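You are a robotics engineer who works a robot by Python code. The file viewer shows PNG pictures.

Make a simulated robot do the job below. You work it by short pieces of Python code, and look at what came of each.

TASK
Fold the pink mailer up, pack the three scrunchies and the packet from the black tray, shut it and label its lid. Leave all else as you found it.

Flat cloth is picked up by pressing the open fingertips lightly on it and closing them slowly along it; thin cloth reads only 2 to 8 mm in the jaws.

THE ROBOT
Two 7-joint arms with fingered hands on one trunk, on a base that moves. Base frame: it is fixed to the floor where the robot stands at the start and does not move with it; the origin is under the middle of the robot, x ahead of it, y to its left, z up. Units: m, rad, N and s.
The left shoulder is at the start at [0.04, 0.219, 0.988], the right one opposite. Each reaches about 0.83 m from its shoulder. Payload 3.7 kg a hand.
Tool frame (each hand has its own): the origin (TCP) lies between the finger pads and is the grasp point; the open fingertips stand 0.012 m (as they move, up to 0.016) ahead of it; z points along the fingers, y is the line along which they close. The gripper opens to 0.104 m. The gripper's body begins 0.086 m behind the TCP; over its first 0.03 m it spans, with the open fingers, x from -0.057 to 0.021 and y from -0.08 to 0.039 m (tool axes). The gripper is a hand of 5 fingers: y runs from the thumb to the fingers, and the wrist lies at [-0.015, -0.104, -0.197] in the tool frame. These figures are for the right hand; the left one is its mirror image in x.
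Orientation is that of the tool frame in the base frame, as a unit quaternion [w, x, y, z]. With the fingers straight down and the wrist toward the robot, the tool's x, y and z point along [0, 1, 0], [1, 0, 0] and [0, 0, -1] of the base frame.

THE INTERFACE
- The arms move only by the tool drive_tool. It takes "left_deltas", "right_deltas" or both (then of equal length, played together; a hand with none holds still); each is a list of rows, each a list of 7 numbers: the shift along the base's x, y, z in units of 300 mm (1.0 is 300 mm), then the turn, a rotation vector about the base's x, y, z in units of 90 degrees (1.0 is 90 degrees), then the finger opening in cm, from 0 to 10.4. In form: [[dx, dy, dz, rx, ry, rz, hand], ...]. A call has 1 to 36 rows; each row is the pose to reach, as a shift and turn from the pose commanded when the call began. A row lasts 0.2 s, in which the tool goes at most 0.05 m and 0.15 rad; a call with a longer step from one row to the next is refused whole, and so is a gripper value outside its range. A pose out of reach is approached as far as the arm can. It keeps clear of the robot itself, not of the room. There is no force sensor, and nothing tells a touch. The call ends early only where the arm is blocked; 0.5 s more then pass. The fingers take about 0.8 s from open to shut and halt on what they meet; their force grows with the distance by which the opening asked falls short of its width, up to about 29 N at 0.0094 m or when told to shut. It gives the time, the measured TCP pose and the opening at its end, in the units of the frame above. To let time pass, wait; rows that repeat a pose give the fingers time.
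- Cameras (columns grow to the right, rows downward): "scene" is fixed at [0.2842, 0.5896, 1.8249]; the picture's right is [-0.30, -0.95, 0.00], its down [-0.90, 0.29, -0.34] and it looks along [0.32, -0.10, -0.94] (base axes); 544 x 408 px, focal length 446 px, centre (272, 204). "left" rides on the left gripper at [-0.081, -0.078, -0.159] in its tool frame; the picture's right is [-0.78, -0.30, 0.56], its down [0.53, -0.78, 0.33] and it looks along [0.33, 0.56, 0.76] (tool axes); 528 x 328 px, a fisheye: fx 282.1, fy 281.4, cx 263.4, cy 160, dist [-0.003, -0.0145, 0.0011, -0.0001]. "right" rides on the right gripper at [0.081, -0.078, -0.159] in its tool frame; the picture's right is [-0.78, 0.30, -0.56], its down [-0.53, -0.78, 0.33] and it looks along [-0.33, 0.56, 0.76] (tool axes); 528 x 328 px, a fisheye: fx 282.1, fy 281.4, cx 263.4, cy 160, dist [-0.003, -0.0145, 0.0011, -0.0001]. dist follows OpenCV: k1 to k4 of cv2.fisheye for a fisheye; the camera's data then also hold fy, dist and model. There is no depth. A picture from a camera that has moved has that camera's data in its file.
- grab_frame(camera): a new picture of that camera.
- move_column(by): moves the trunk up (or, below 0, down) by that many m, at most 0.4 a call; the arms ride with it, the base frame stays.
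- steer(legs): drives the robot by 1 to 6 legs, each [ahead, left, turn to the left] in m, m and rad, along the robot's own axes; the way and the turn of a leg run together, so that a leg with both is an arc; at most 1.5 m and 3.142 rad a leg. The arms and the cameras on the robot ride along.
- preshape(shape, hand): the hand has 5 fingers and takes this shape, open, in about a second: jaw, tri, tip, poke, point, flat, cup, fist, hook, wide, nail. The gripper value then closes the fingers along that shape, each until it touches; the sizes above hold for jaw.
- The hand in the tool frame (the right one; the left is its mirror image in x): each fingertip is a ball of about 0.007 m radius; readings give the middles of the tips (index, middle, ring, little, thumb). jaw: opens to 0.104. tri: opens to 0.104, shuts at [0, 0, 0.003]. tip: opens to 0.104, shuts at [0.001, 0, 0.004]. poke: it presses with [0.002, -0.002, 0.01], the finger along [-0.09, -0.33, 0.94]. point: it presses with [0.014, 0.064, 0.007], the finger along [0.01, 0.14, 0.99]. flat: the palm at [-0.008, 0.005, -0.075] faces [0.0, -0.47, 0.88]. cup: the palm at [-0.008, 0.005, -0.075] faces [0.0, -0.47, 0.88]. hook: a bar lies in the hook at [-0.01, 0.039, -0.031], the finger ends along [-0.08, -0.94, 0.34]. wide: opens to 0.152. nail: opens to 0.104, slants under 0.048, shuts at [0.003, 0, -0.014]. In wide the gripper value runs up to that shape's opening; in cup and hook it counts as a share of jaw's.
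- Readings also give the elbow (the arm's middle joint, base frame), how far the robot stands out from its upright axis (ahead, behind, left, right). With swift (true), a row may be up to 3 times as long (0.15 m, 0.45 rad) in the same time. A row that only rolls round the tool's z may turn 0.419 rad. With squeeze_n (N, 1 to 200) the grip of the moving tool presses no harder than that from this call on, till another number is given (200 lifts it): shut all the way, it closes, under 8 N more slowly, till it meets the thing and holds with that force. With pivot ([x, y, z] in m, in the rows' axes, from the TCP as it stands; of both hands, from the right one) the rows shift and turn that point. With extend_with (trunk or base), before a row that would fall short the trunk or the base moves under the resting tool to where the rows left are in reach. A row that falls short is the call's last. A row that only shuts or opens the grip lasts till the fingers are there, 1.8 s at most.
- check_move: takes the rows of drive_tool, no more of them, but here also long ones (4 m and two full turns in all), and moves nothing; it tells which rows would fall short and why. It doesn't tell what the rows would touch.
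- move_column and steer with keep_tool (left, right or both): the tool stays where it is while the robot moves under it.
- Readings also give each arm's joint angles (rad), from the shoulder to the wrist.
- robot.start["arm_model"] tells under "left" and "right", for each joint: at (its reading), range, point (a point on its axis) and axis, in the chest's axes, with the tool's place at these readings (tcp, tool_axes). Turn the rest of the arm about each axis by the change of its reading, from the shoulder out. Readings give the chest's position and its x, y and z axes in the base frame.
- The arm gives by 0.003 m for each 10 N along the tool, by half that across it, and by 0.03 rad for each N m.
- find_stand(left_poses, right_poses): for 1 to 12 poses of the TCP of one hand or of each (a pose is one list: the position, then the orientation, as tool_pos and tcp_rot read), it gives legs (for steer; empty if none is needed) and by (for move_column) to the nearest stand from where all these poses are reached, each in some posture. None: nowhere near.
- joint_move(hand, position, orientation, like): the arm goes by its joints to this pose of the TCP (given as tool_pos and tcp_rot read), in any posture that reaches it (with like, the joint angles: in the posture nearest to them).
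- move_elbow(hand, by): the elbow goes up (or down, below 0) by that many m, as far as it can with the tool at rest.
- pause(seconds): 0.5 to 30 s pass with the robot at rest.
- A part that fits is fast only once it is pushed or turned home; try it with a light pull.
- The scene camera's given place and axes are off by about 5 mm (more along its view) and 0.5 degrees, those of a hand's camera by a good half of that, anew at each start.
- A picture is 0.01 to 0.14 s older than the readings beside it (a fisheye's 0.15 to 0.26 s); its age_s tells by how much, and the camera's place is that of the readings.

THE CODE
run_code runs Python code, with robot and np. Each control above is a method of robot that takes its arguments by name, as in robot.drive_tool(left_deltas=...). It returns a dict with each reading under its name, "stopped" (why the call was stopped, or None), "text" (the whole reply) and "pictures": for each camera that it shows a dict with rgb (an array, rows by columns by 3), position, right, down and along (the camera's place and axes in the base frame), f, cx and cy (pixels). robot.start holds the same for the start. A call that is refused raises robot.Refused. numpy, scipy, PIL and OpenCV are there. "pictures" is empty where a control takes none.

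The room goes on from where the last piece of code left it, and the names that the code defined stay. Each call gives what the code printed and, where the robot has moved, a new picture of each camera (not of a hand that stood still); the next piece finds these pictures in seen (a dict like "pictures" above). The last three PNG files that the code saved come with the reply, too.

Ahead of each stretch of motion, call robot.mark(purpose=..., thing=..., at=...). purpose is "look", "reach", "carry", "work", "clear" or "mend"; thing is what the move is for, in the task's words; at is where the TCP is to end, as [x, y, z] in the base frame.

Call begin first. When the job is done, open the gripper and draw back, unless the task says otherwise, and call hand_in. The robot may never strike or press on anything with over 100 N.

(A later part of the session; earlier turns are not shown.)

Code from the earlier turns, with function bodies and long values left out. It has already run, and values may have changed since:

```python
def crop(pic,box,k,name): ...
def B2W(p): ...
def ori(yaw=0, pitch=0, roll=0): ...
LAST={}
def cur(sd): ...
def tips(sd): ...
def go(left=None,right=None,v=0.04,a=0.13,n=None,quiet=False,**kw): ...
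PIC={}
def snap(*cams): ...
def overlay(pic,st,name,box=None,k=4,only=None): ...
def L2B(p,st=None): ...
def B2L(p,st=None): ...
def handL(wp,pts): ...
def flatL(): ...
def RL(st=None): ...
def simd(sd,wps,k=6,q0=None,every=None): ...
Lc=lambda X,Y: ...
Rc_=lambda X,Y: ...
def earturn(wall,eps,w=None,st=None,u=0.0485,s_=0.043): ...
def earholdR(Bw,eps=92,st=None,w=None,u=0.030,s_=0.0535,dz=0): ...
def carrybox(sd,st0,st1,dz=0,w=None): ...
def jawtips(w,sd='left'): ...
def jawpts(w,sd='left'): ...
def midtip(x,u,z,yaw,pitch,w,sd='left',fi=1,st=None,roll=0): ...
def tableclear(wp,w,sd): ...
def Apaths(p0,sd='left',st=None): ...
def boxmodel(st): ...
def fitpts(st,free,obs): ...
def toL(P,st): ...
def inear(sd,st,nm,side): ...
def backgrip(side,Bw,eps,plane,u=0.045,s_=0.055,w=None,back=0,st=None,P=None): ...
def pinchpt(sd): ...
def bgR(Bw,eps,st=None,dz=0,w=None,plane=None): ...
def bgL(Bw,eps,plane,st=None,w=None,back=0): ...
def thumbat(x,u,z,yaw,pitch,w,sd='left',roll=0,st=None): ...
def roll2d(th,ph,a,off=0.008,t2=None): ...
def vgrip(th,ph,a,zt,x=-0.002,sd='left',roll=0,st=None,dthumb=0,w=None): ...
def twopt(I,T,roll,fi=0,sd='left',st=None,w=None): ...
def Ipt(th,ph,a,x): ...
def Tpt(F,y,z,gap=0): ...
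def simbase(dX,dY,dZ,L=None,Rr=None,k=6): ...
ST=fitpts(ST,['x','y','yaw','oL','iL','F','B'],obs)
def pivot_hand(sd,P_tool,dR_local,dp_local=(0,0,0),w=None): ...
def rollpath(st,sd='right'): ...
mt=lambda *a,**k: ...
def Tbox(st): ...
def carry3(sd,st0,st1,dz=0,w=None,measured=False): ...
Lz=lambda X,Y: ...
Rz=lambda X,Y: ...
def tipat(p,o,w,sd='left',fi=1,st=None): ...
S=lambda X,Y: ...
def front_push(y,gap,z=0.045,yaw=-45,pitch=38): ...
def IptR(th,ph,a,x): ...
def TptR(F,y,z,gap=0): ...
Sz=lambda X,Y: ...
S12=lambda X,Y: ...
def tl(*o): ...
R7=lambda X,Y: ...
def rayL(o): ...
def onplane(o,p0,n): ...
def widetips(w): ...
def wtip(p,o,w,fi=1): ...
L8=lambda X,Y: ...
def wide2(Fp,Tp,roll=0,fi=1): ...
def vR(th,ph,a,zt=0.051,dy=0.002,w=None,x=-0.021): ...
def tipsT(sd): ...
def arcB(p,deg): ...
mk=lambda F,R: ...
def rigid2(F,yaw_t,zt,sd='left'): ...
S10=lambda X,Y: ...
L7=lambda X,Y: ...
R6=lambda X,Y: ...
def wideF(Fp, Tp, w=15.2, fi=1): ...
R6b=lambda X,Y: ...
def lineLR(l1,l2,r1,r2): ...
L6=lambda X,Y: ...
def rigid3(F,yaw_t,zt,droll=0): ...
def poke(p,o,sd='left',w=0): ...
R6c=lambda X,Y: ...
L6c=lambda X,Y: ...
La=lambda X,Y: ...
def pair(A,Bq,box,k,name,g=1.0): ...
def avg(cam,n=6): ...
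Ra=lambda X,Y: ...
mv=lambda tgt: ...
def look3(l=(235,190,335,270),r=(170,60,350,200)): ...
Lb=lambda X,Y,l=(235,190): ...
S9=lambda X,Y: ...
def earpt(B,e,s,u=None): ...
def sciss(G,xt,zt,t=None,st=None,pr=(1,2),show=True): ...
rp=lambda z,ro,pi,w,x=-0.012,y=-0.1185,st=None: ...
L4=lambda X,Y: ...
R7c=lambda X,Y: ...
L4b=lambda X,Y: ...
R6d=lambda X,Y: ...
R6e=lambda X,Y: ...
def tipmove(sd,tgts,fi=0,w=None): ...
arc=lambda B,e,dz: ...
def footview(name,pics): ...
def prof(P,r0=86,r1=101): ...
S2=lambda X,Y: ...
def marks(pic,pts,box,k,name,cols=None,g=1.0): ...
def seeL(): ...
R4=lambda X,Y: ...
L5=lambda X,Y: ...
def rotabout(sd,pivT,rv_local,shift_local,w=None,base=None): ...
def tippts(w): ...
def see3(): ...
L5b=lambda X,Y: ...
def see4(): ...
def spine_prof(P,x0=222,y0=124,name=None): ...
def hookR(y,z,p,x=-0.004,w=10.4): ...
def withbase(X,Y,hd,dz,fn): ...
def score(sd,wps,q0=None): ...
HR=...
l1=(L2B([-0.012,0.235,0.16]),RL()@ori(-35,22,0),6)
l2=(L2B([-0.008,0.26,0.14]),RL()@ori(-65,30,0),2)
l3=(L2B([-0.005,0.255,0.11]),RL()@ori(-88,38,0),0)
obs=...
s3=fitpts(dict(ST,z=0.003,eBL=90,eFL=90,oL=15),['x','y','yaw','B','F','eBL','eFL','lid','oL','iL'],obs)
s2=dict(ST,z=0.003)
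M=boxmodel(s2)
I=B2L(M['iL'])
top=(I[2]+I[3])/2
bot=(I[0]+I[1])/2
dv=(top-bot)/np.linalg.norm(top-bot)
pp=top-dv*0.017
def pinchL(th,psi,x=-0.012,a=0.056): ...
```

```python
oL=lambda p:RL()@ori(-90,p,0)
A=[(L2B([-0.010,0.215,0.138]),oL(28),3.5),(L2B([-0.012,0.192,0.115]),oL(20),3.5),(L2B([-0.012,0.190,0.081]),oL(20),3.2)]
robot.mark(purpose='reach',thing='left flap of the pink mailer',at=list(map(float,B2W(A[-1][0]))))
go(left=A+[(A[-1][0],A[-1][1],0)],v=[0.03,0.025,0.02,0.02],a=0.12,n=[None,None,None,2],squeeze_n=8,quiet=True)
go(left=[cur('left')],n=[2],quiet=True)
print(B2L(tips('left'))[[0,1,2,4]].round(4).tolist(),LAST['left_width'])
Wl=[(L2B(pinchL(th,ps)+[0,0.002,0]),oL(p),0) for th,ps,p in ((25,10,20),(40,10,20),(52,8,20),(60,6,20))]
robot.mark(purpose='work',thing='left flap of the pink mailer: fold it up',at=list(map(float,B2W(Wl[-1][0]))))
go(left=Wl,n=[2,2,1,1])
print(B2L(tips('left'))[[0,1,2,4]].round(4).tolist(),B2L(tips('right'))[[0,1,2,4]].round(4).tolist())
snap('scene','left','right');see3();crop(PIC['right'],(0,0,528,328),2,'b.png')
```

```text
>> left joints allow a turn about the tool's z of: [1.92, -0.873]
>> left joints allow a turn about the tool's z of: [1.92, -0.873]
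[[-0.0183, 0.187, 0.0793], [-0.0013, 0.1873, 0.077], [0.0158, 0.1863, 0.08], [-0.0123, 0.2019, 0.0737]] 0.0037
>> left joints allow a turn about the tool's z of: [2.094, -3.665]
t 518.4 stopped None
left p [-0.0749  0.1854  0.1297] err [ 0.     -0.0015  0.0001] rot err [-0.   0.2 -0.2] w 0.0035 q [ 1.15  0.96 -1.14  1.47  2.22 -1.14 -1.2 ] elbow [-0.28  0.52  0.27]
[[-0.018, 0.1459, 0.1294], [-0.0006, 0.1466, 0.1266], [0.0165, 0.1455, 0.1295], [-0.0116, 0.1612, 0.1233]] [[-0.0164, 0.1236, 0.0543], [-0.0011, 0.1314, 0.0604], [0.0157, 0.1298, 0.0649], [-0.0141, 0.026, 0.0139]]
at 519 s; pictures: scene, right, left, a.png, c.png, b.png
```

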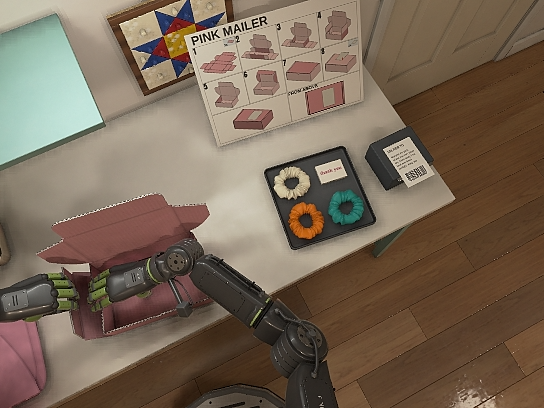

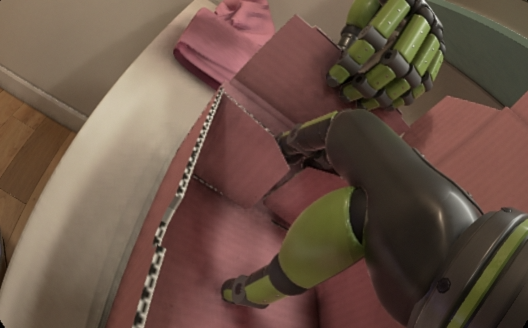

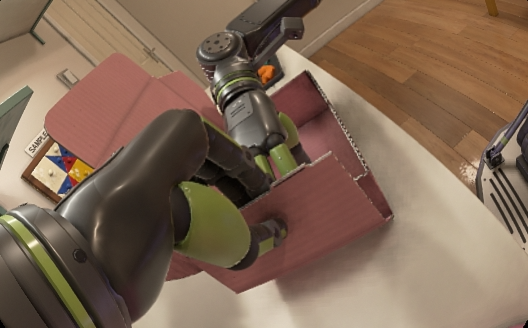

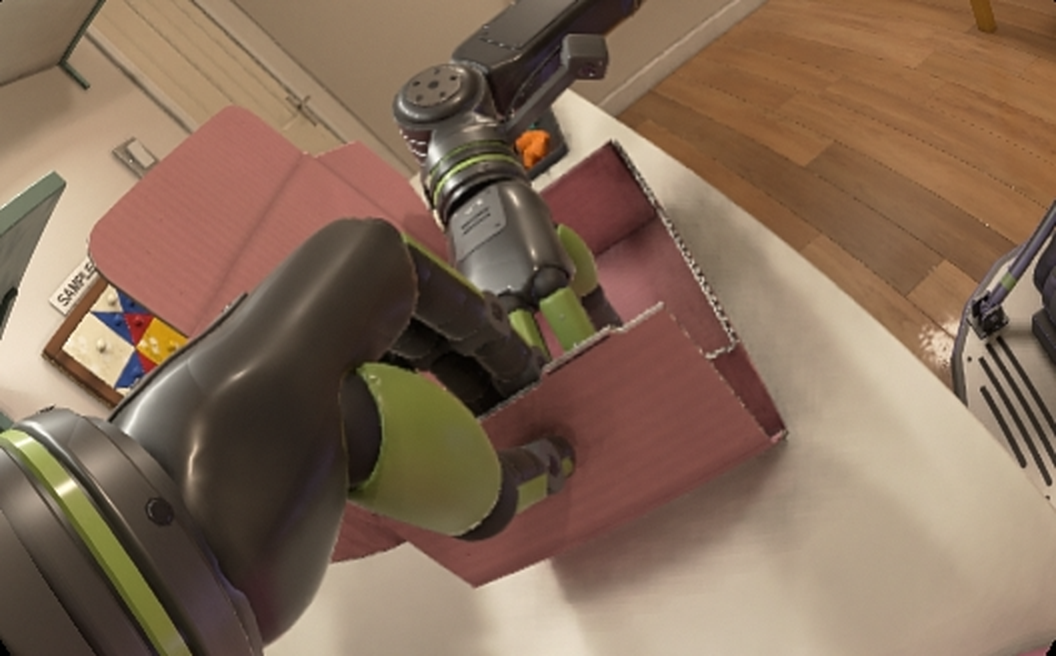

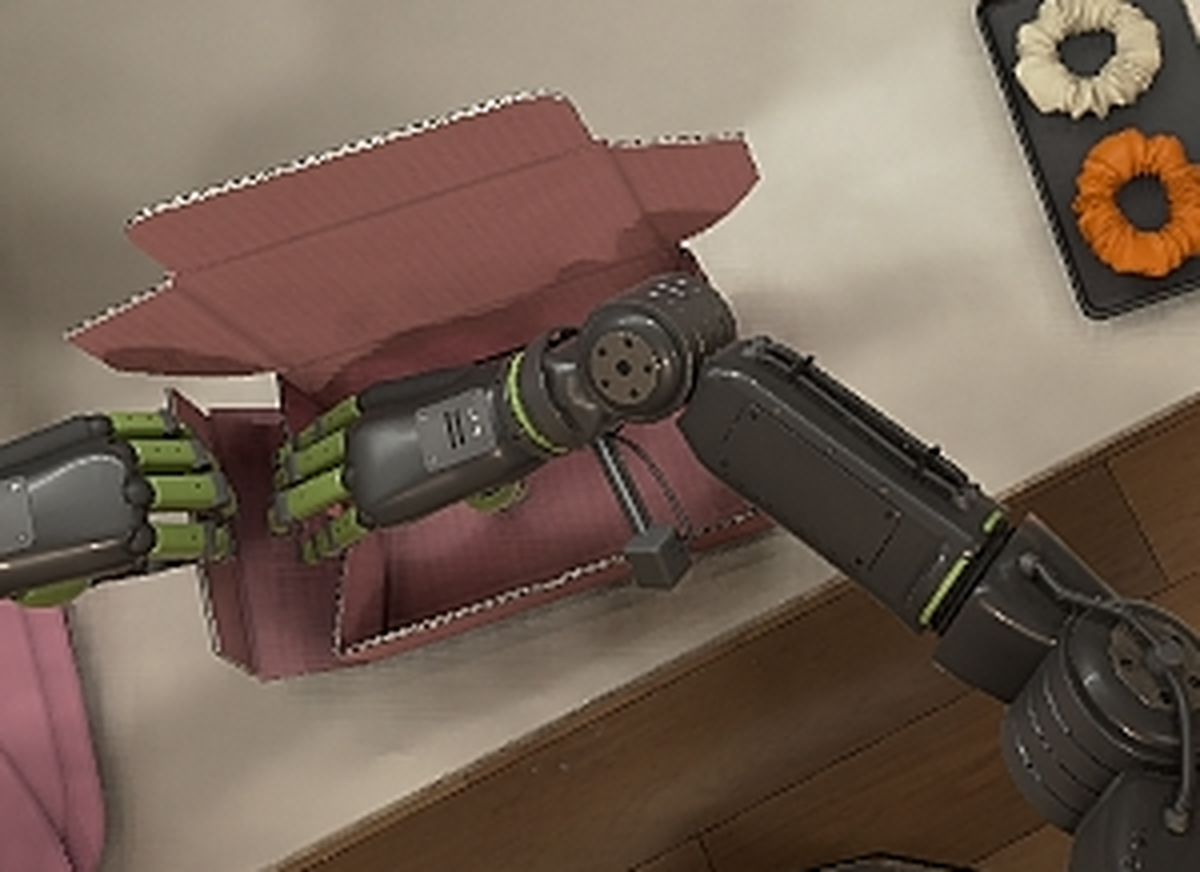

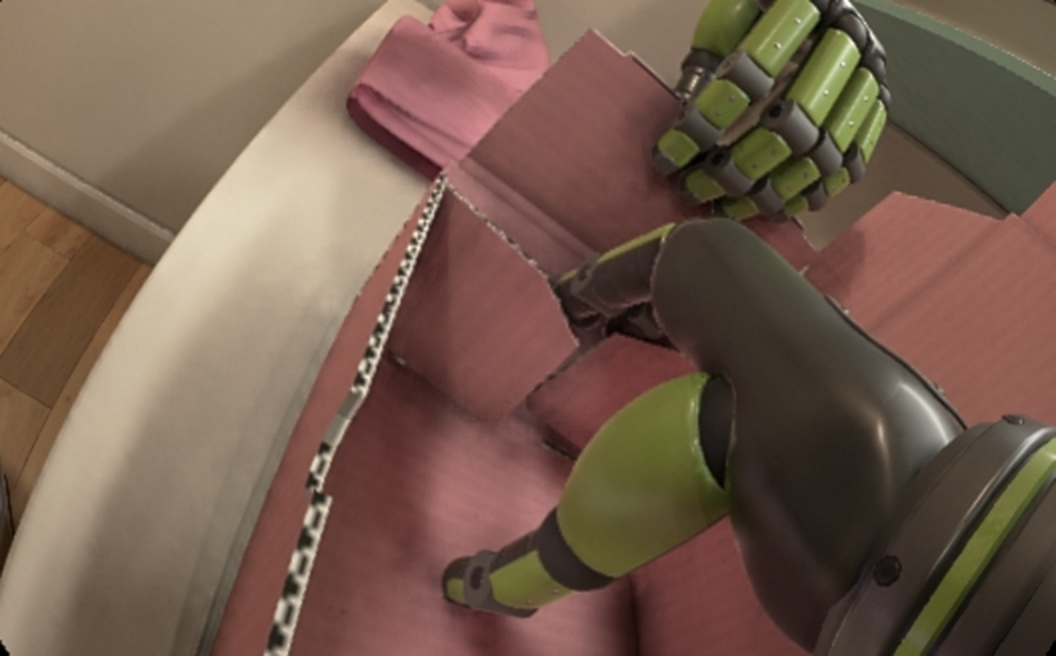

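```python
tT=tipsT('right')[4]
r1=rotabout('right',tT,[6,0,0],[0,0,0]);r2=rotabout('right',tT,[14,0,0],[0,-0.001,0])
print(handL(r2,tipsT('right')).round(3).tolist())
Wl=[(L2B(pinchL(64,5)+[0,0.002,0]),oL(20),0),(L2B(pinchL(75,2)+[0,0.002,0]),oL(20),0)]
go(left=Wl,right=[r1,r2],n=[2,2])
print(B2L(tips('left'))[[0,1,2,4]].round(4).tolist(),B2L(tips('right'))[[0,1,2,4]].round(4).tolist())
snap('scene','left','right');see3();crop(PIC['right'],(0,0,528,328),2,'b.png')
```

```text
[[-0.018, 0.112, 0.072], [-0.003, 0.118, 0.079], [0.014, 0.115, 0.083], [0.029, 0.101, 0.096], [-0.016, 0.027, 0.008]]
>> left joints allow a turn about the tool's z of: [2.094, -3.665]
>> right joints allow a turn about the tool's z of: [0.698, -0.698]
t 522.3 stopped None
left p [-0.0761  0.1704  0.1358] err [ 0.0009 -0.0012 -0.001 ] rot err [ 0.1  0.2 -0.2] w 0.0029 q [ 1.17  0.93 -1.14  1.48  2.2  -1.13 -1.15] elbow [-0.27  0.51  0.27]
right p [-0.0871  0.1052  0.0488] err [ 0.0014 -0.0016  0.0035] rot err [-0.6  0.   0.1] w 0.0945 q [ 0.86  0.13 -0.84  1.    1.95 -1.09 -1.41] elbow [-0.38 -0.19  0.15]
[[-0.0172, 0.1309, 0.1355], [0.0002, 0.1315, 0.1327], [0.0173, 0.1304, 0.1356], [-0.0106, 0.1461, 0.1282]] [[-0.0182, 0.1165, 0.083], [-0.0015, 0.1166, 0.0824], [0.0153, 0.1139, 0.0863], [-0.0147, 0.0271, 0.0126]]
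at 523 s; pictures: scene, right, left, a.png, c.png, b.png
```

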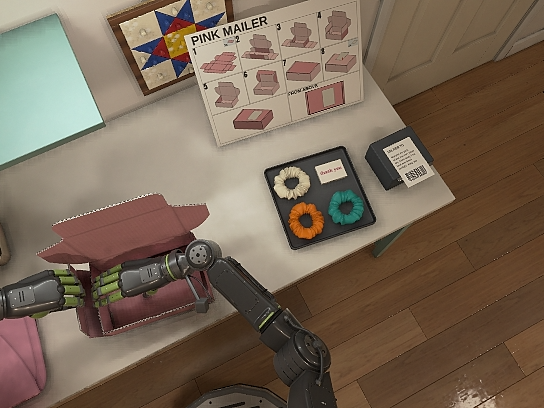

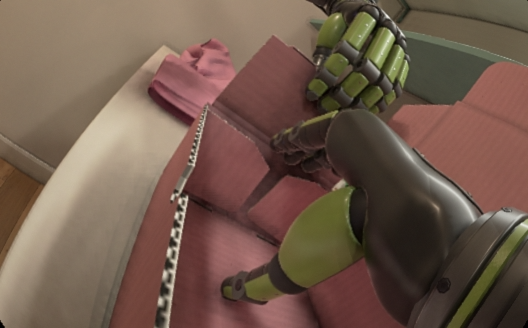

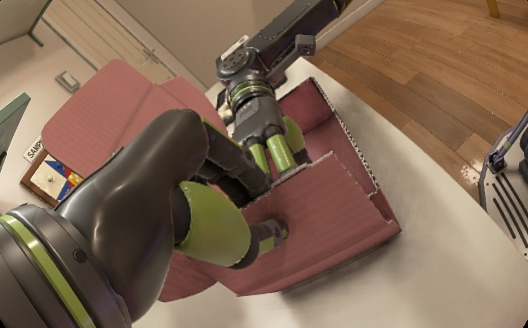

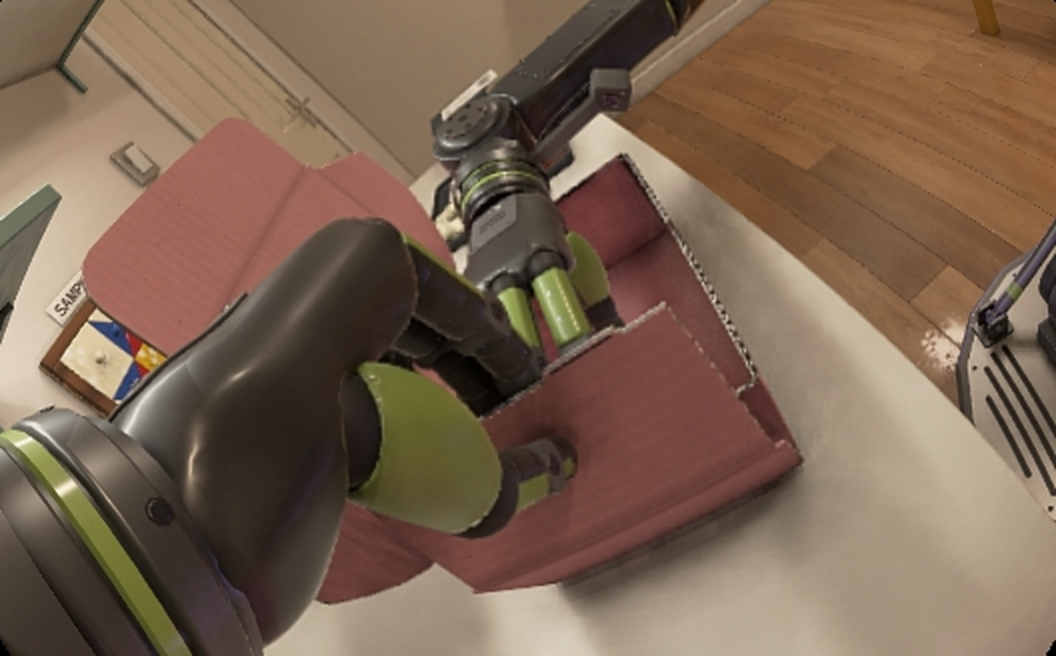

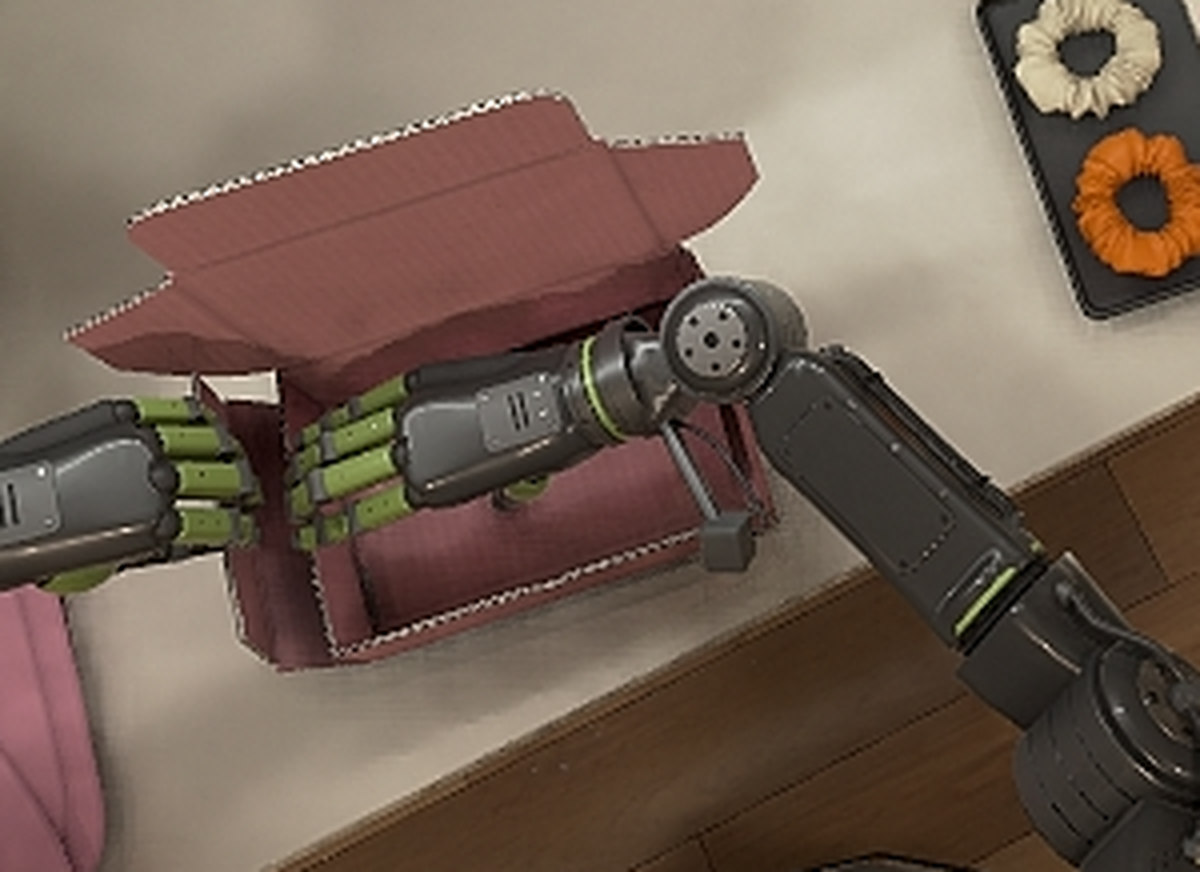

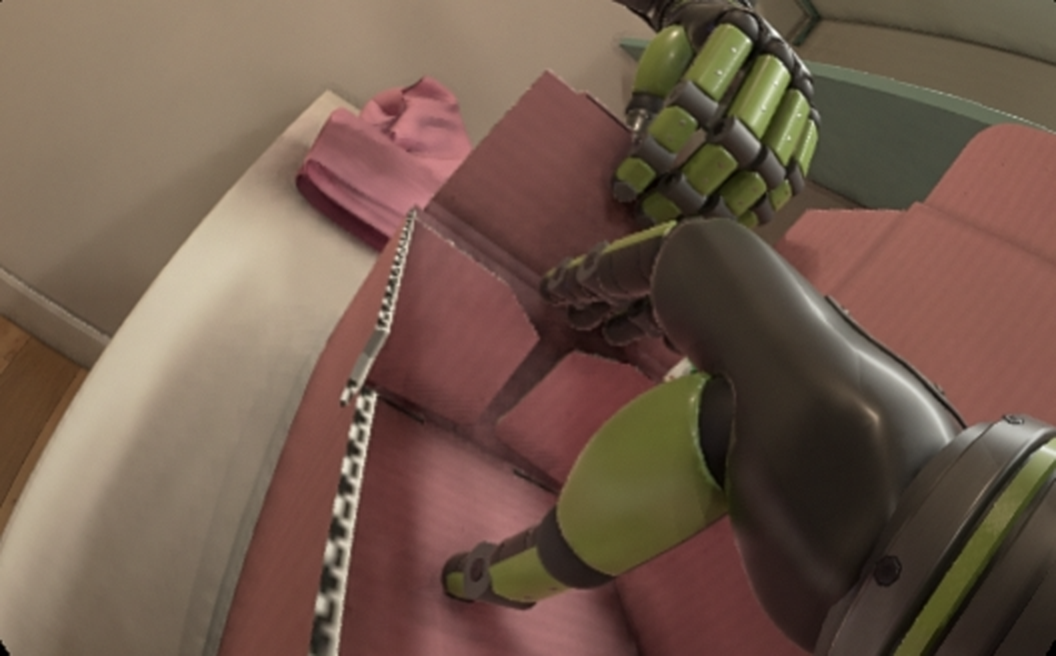

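```python
Wl=[(L2B(pinchL(58,-4)+[0,0.002,0]),oL(20),0),(L2B(pinchL(46,-10)+[0,0.002,0]),oL(20),0)]
robot.mark(purpose='clear',thing='left flap of the pink mailer',at=list(map(float,B2W(Wl[-1][0]+[0,0,0.04]))))
go(left=Wl,n=[2,1],quiet=True)
p=B2L(Wl[-1][0])
L2_=[(Wl[-1][0],oL(20),3.0),(L2B(p+[0,0.006,0.042]),oL(24),3.4),(L2B(p+[0,0.03,0.05]),oL(32),3.4)]
cr=cur('right');pr=B2L(cr[0]);print(pr)
pin=tipat((-0.003,-0.022,0.0058),(90,6,0),0,sd='right',fi=1)
R2_=[(L2B(pr+[0,-0.008,0.012]),cr[1],9.0),(L2B([-0.014,0.02,0.055]),RL()@ori(90,22,0),3.0),(pin[0]+[0,0,0.018],pin[1],0)]
go(left=L2_,right=R2_,v=0.03,a=0.13,n=[2,3,3],quiet=True)
robot.mark(purpose='reach',thing='floor of the pink mailer: pin it',at=list(map(float,B2W(pin[0]))))
go(right=[pin],n=[2])
print(B2L(tips('right'))[[0,1,2,4]].round(4).tolist())
snap('scene','left','right');see3();crop(PIC['right'],(0,0,528,328),2,'b.png')
```

```text
>> left joints allow a turn about the tool's z of: [1.92, -3.84]
[-0.0147  0.0702  0.0453]
>> left joints allow a turn about the tool's z of: [1.745, -1.047]
>> right joints allow a turn about the tool's z of: [3.665, -0.873]
>> right joints allow a turn about the tool's z of: [3.665, -0.698]
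t 528.0 stopped None
right p [-0.1016  0.0078  0.0147] err [-0.0005 -0.0003  0.0057] rot err [ 0.2 -0.2 -0.2] w 0.0002 q [ 1.06  0.29 -1.12  1.14  1.65 -1.19 -1.06] elbow [-0.37 -0.24  0.2 ]
[[-0.0211, -0.0239, 0.01], [-0.0043, -0.027, 0.0113], [0.0121, -0.0261, 0.0155], [-0.0143, -0.0314, 0.0123]]
at 528 s; pictures: scene, right, left, a.png, c.png, b.png
```

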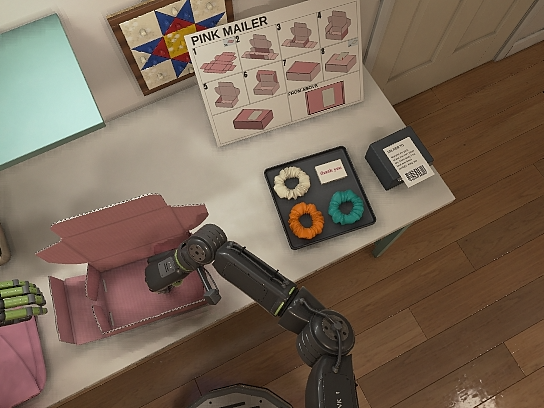

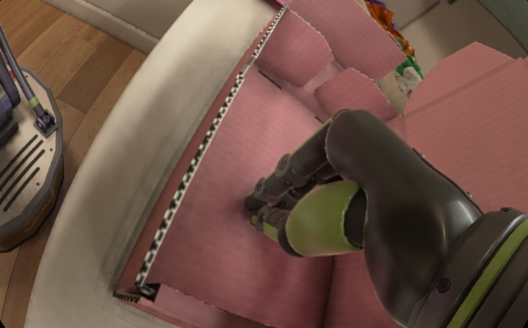

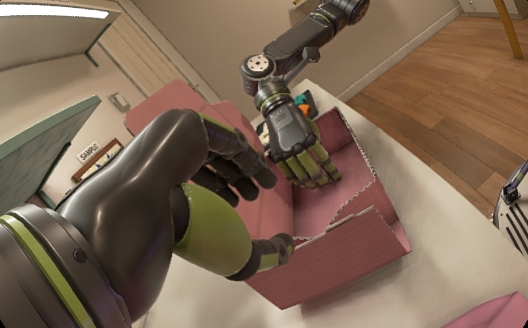

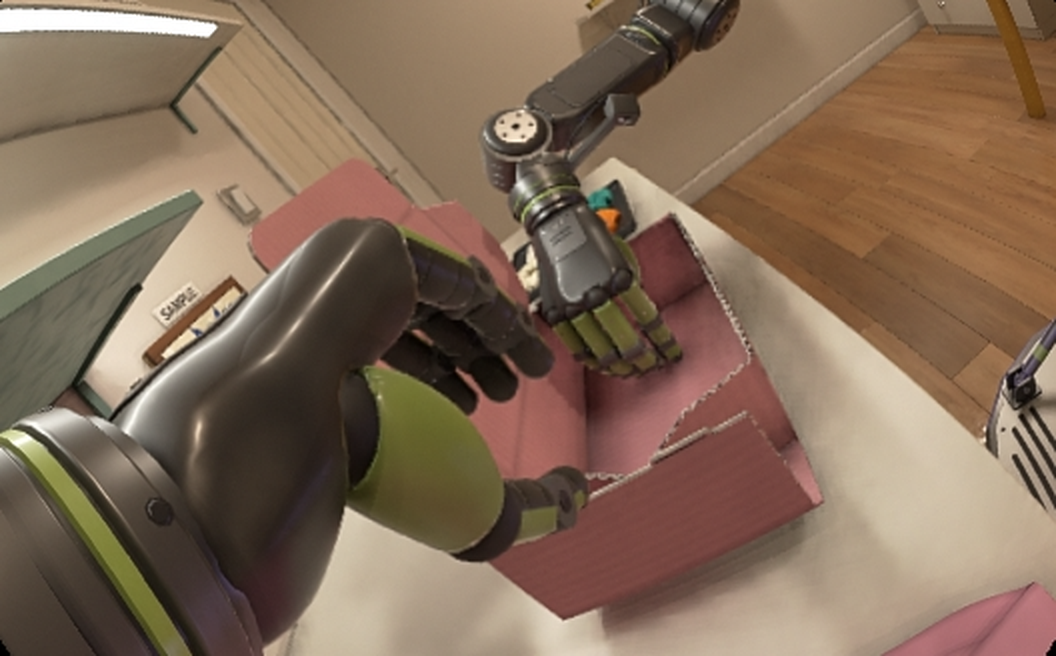

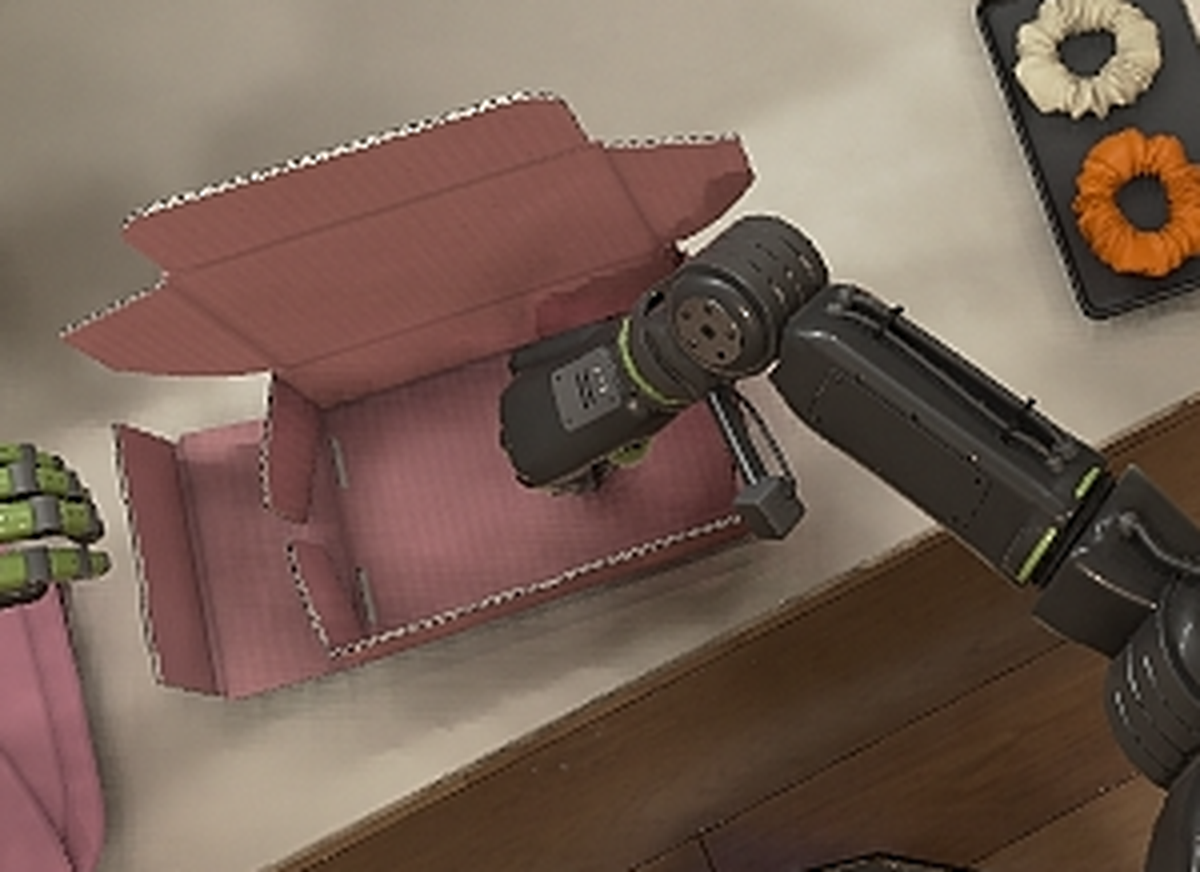

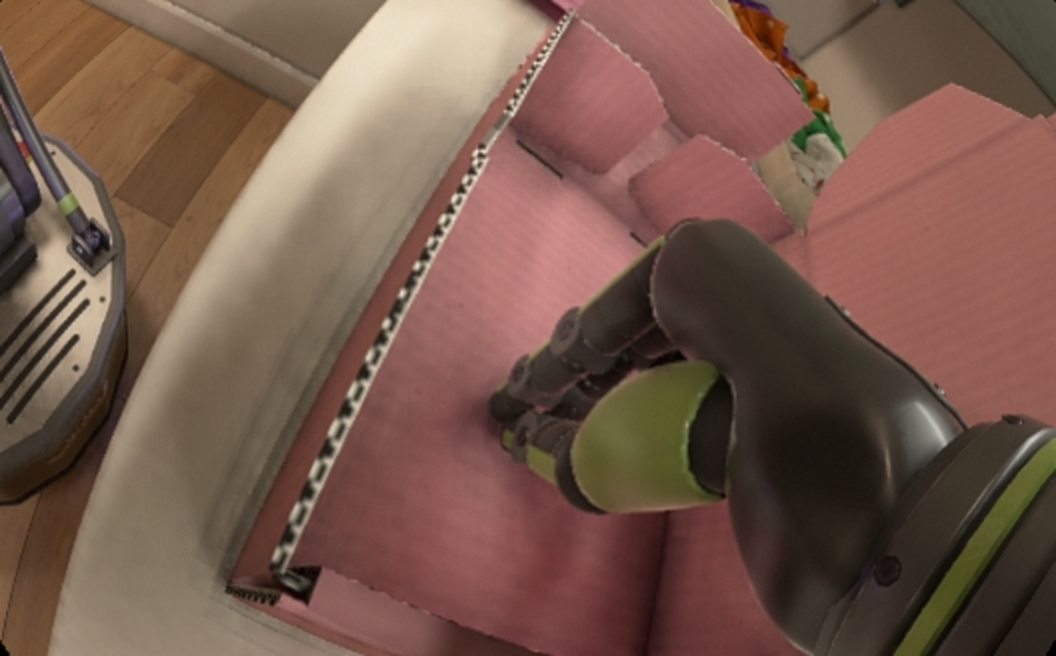

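```python
obs=[S(168,277)+('lid',2),S(595,146)+('lid',3),S(116,425)+('iL',2),S(160,683)+('iL',3),S(272,372)+('B',2),S(333,656)+('F',2),S(230,697)+('oL',3),S(680,246)+('B',3),S(325,408)+('base',2),S(267,508)+('eBL',3),S(306,521)+('eBL',1),S(290,543)+('eFL',3),
Rc_(575,14)+('F',2),Rc_(600,175)+('eFL',1),Rc_(668,120)+('eFL',3),Rc_(628,182)+('eBL',1),Rc_(700,134)+('eBL',3),Rc_(797,229)+('B',2),Rc_(281,572)+('F',3),Rc_(226,591)+('base',0),Rc_(815,118)+('iL',2),
Lc(823,503)+('oL',3),Lc(562,619)+('oL',2),Lc(748,413)+('iL',3),Lc(750,362)+('F',2),Lc(676,212)+('F',3),Lc(797,441)+('base',3)]
s3=fitpts(dict(ST,z=0.003,eBL=78,eFL=78,oL=25,iL=60),['x','y','yaw','B','F','eBL','eFL','lid','oL','iL'],obs)
ST.update({k:v for k,v in s3.items() if k not in('z','rx','ry')});s2=dict(ST,z=0.003)
M=boxmodel(s2);print(B2L(M['iL']).round(3).tolist(),B2L(M['eBL']).round(4).tolist(),B2L(M['eFL']).round(4).tolist())
overlay(PIC['right'],s2,'a.png',(240,0,440,140),6)
```

```text
{'x': -0.083, 'y': 0.0381, 'yaw': -8.0154, 'B': 84.9447, 'F': 88.558, 'eBL': 70.4475, 'eFL': 77.6461, 'lid': 0.7695, 'oL': 22.8749, 'iL': 67.7498} res [ 0.   0.4  1.1 -0.7  0.5 -0.1  0.6  0.2  0.7 -0.1 -0.2 -0.5  0.6  0.6 -0.8 -0.9 -0.9  0.4 -0.8 -0.4 -0.9  0.2 -0.2 -0.9 -2.   0.  -3.6  0.4 -2.2
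 -0.3 -0.3  2.6 -0.9  0.3  0.1  1.4 -0.2 -0.5  1.5 -2.2 -2.3  0.1 -1.9 -1.   0.5 -0.6 -0.7  0.7 -1.1 -3.  -2.4  1.2  0.   0.6]
[[-0.073, 0.193, 0.039], [0.073, 0.193, 0.039], [0.07, 0.192, 0.111], [-0.07, 0.192, 0.111]] [[0.0769, 0.117, 0.008], [0.0121, 0.1401, 0.0137], [0.0095, 0.1411, 0.017], [0.0139, 0.1411, 0.0668], [0.0386, 0.1327, 0.0776], [0.0829, 0.117, 0.0767]] [[-0.0766, 0.117, 0.008], [-0.0092, 0.1318, 0.0097], [-0.0064, 0.1324, 0.0128], [-0.0076, 0.1324, 0.0628], [-0.0324, 0.1271, 0.0751], [-0.0783, 0.117, 0.077]]
at 528 s; pictures: a.png
```

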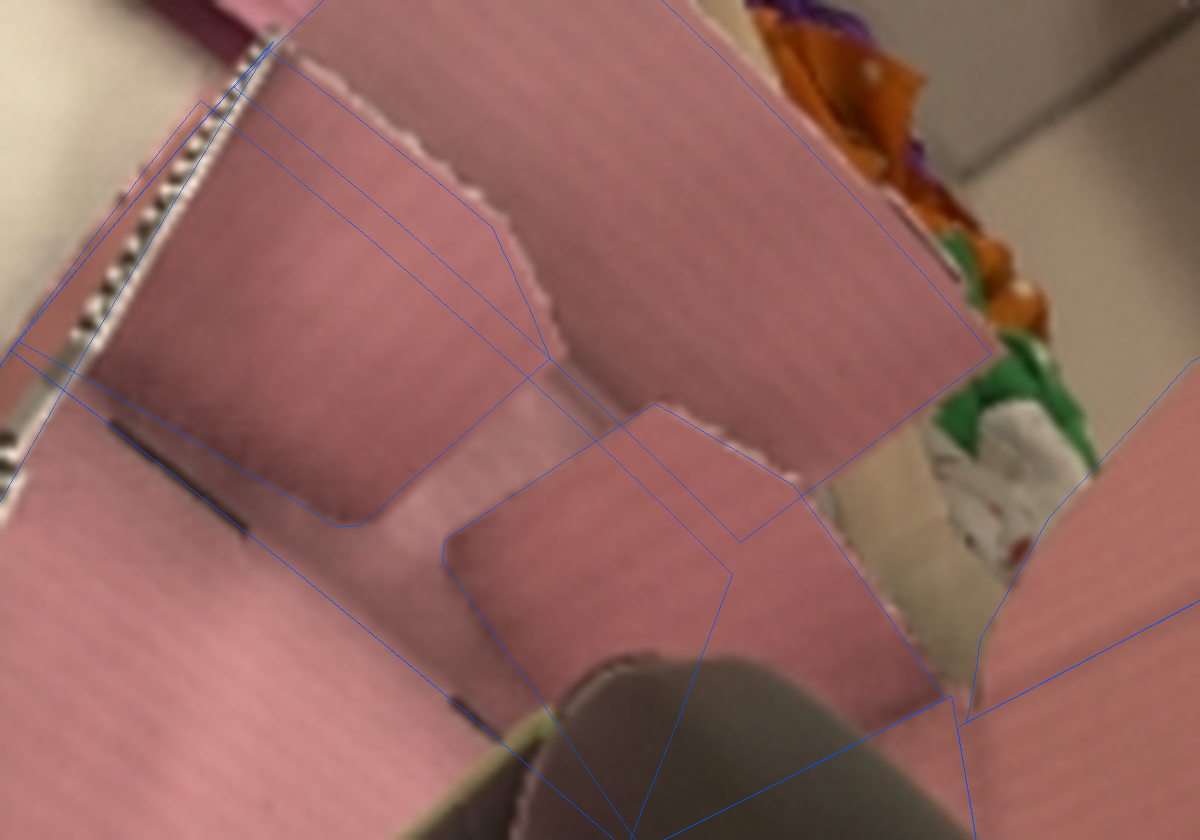

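```python
cr=cur('right');pr=B2L(cr[0])
HR=[(L2B(pr+[0,0.004,0.02]),cr[1],1.5),hookR(0.085,0.085,16,x=-0.002,w=8),hookR(0.145,0.098,20,x=-0.001),hookR(0.160,0.082,20,x=-0.001),hookR(0.157,0.056,20,x=-0.001),hookR(0.128,0.056,21.5,x=-0.001),hookR(0.126,0.0555,25.5,x=-0.001)]
fL=lambda y,z,p,w=0:tipat((-0.001,y,z),(-90,p,0),w,sd='left',fi=1)
LW=[fL(0.232,0.12,36,1.5),fL(0.225,0.07,38),fL(0.212,0.035,40),fL(0.204,0.026,40)]
simd('left',LW)
robot.mark(purpose='mend',thing='left ears of the pink mailer: fold them in again',at=list(map(float,B2W(HR[-1][0]))))
go(left=[LW[0],LW[0],LW[1],LW[2],LW[3]],right=HR[:5],v=[0.02,0.045,0.04,0.025,0.02],a=0.14,quiet=True)
go(right=HR[5:],v=0.014,a=0.06,n=[2,2])
print(B2L(tips('right')).round(4).tolist(),B2L(tips('left')).round(4).tolist())
snap('scene','left','right');see3();crop(PIC['right'],(0,0,528,328),2,'b.png')
```

```text
left [-0.061  0.283  0.115] [ 0.95  1.03 -0.99  1.13  2.57 -1.41 -1.63] e 0.0 elb [-0.3   0.54  0.25] wr [-0.02  0.48  0.21]
left [-0.062  0.27   0.069] [ 0.87  0.96 -0.99  1.05  2.58 -1.4  -1.74] e 0.0 elb [-0.3   0.53  0.23] wr [-0.02  0.47  0.16]
left [-0.064  0.258  0.034] [ 0.83  0.88 -0.99  0.96  2.6  -1.41 -1.83] e 0.0 elb [-0.3   0.51  0.21] wr [-0.02  0.46  0.12]
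left [-0.065  0.25   0.025] [ 0.82  0.86 -1.    0.96  2.59 -1.4  -1.84] e 0.0 elb [-0.3  0.5  0.2] wr [-0.02  0.45  0.11]
>> left joints allow a turn about the tool's z of: [1.396, -1.222]
>> right joints allow a turn about the tool's z of: [2.618, -0.524]
>> right joints allow a turn about the tool's z of: [2.967, -0.524]
t 533.0 stopped None
right p [-0.0846  0.1085  0.0385] err [ 0.0004 -0.0016  0.0048] rot err [-0.4 -0.1  0.2] w 0.101 q [ 0.97  0.12 -0.99  1.02  1.79 -1.08 -1.22] elbow [-0.36 -0.19  0.17]
[[-0.0174, 0.124, 0.061], [-0.0007, 0.1248, 0.0599], [0.0164, 0.123, 0.0634], [0.0319, 0.1133, 0.0815], [-0.0119, 0.0146, 0.0117]] [[-0.0181, 0.2054, 0.0241], [-0.0002, 0.2084, 0.024], [0.017, 0.2089, 0.0268], [0.0321, 0.2152, 0.0365], [-0.0113, 0.2133, 0.0207]]
at 534 s; pictures: scene, right, left, a.png, c.png, b.png
```

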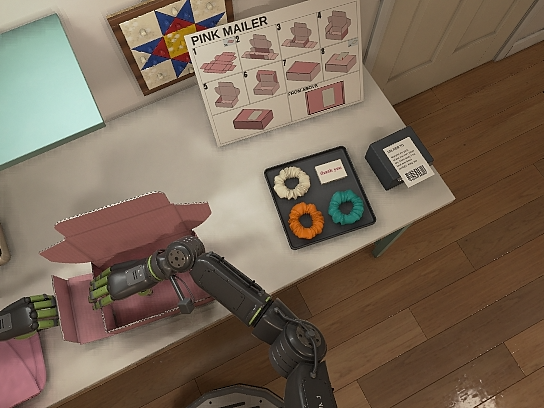

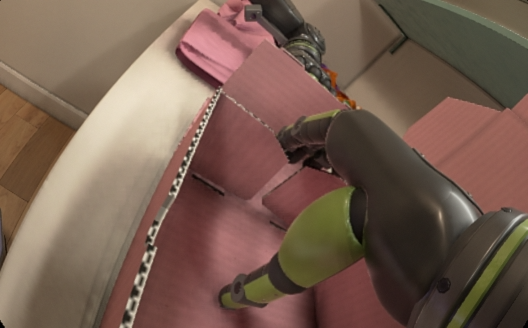

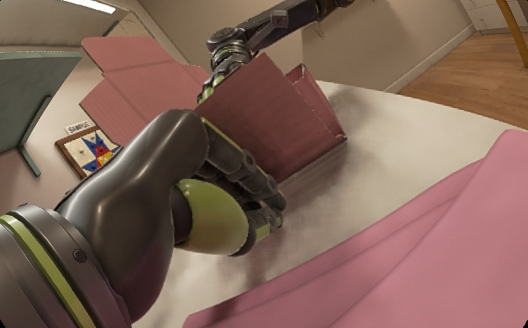

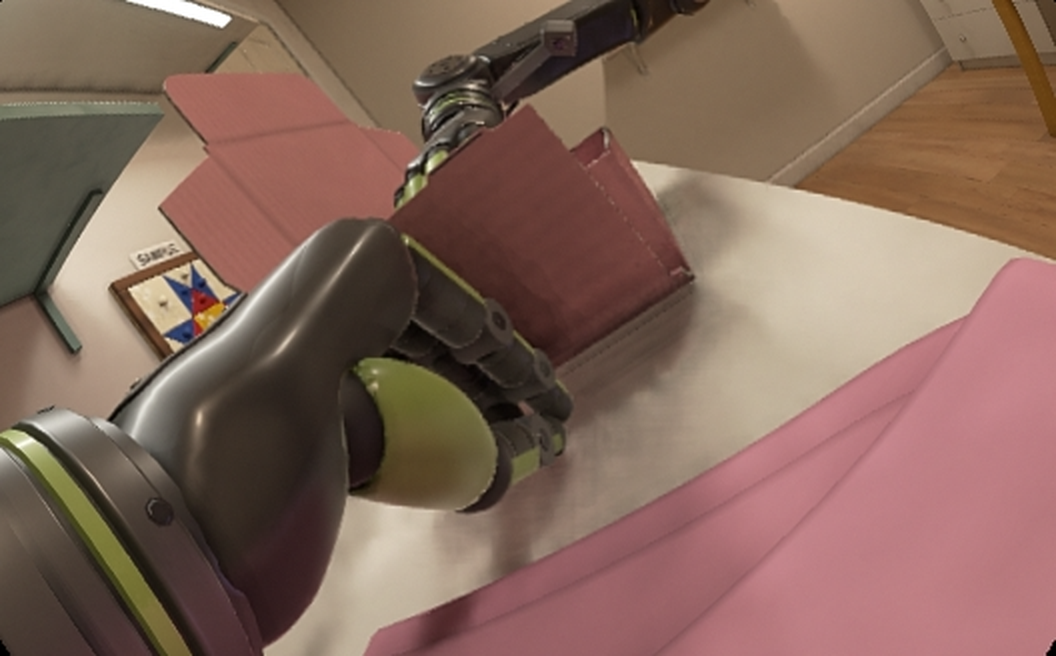

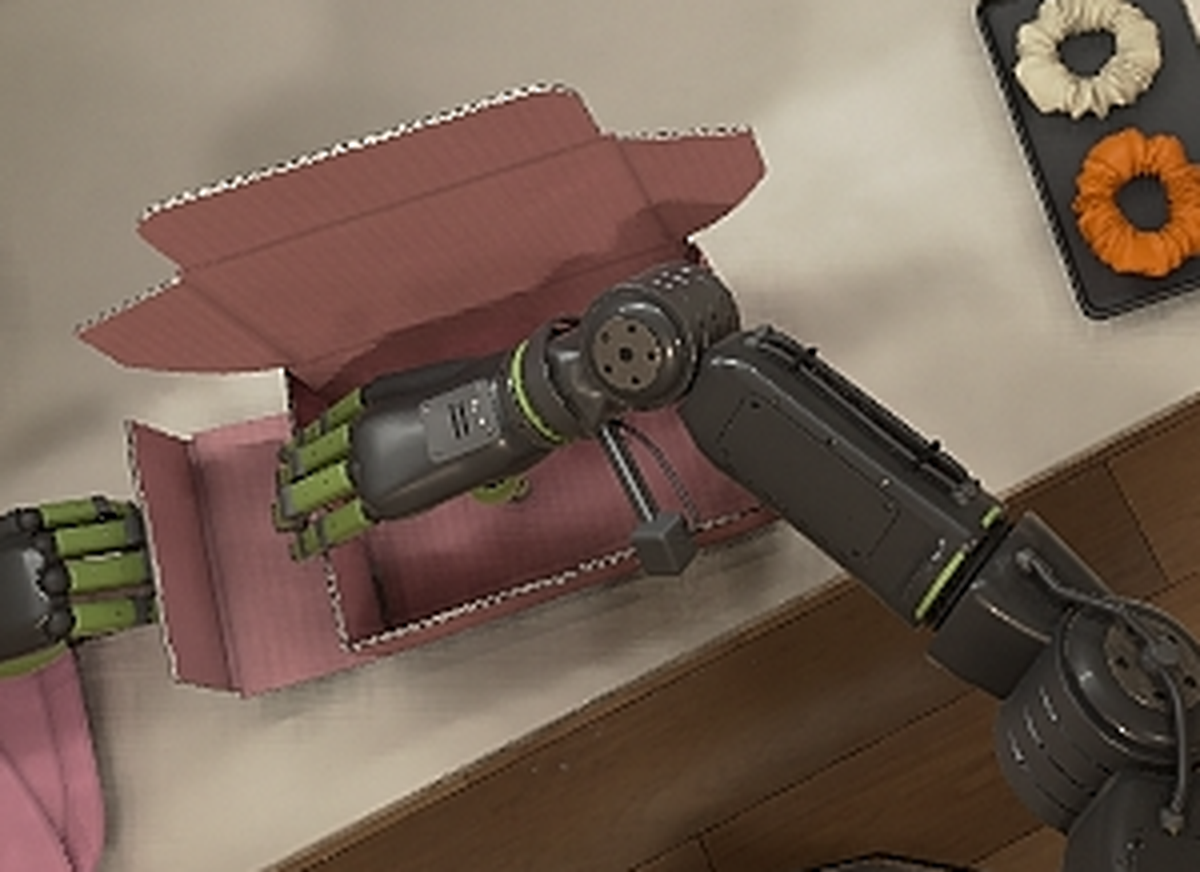

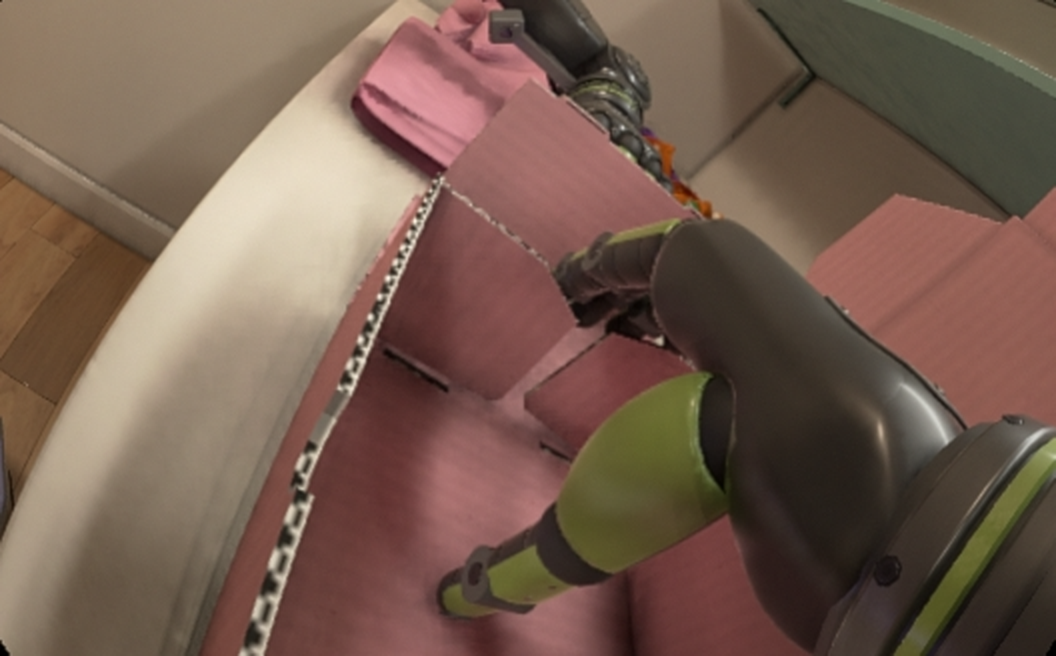

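```python
obs=[S(185,272)+('lid',2),S(610,138)+('lid',3),S(130,422)+('iL',2),S(177,680)+('iL',3),S(287,368)+('B',2),S(347,650)+('F',2),S(245,694)+('oL',3),S(693,239)+('B',3),
Rc_(441,177)+('F',2),Rc_(531,80)+('iL',3),Rc_(497,400)+('eFL',1),Rc_(578,327)+('eFL',3),Rc_(525,404)+('eBL',1),
Lc(694,279)+('oL',3),Lc(527,104)+('iL',3),Lc(606,128)+('F',3)]
s3=fitpts(dict(ST,z=0.003,eBL=90,eFL=90),['x','y','yaw','B','F','eBL','eFL','lid','oL','iL'],obs)
ST.update({k:v for k,v in s3.items() if k not in('z','rx','ry')});s2=dict(ST,z=0.003)
print(B2L(tips('left'))[[0,1,4]].round(4).tolist())
LW=[fL(0.192,0.023,40),fL(0.184,0.028,40),fL(0.178,0.038,41),fL(0.171,0.047,42),fL(0.166,0.053,43)]
robot.mark(purpose='work',thing='left flap of the pink mailer: fold it up',at=list(map(float,B2W(LW[-1][0]))))
go(left=LW,n=[2,1,1,1,1])
print(B2L(tips('right'))[[0,1,4]].round(4).tolist(),B2L(tips('left'))[[0,1,4]].round(4).tolist())
snap('scene','left','right');see3();crop(PIC['right'],(0,0,528,328),2,'b.png')
```

```text
{'x': -0.0831, 'y': 0.0305, 'yaw': -7.7291, 'B': 85.8787, 'F': 87.3477, 'eBL': 85.7579, 'eFL': 92.9556, 'lid': -0.6188, 'oL': 21.0471, 'iL': 68.7904} res [-0.7  0.4  0.5 -0.4 -0.1  0.2 -0.3  0.   0.1  0.3  0.   0.4  0.4  0.4 -1.1 -0.2  0.8 -0.9 -0.9  1.5 -2.6  0.9  0.  -1.5 -0.1 -0.  -8.6 -1.7  0.3
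  1.5 -0.9 -1.5]
[[-0.018, 0.2131, 0.0241], [-0.0001, 0.2159, 0.024], [-0.0111, 0.2209, 0.0207]]
>> left joints allow a turn about the tool's z of: [1.571, -1.222]
t 535.2 stopped None
left p [-0.0702  0.2027  0.051 ] err [ 0.0014 -0.0017 -0.0002] rot err [0.1 0.3 0.1] w 0.0001 q [ 0.74  0.83 -0.84  1.12  2.51 -1.3  -1.7 ] elbow [-0.3   0.5   0.19]
[[-0.0173, 0.1241, 0.0548], [-0.0006, 0.1331, 0.0598], [-0.0112, 0.0247, 0.0118]] [[-0.0173, 0.1666, 0.0508], [-0.0003, 0.1696, 0.0491], [-0.0104, 0.1742, 0.047]]
at 536 s; pictures: scene, right, left, a.png, c.png, b.png
```

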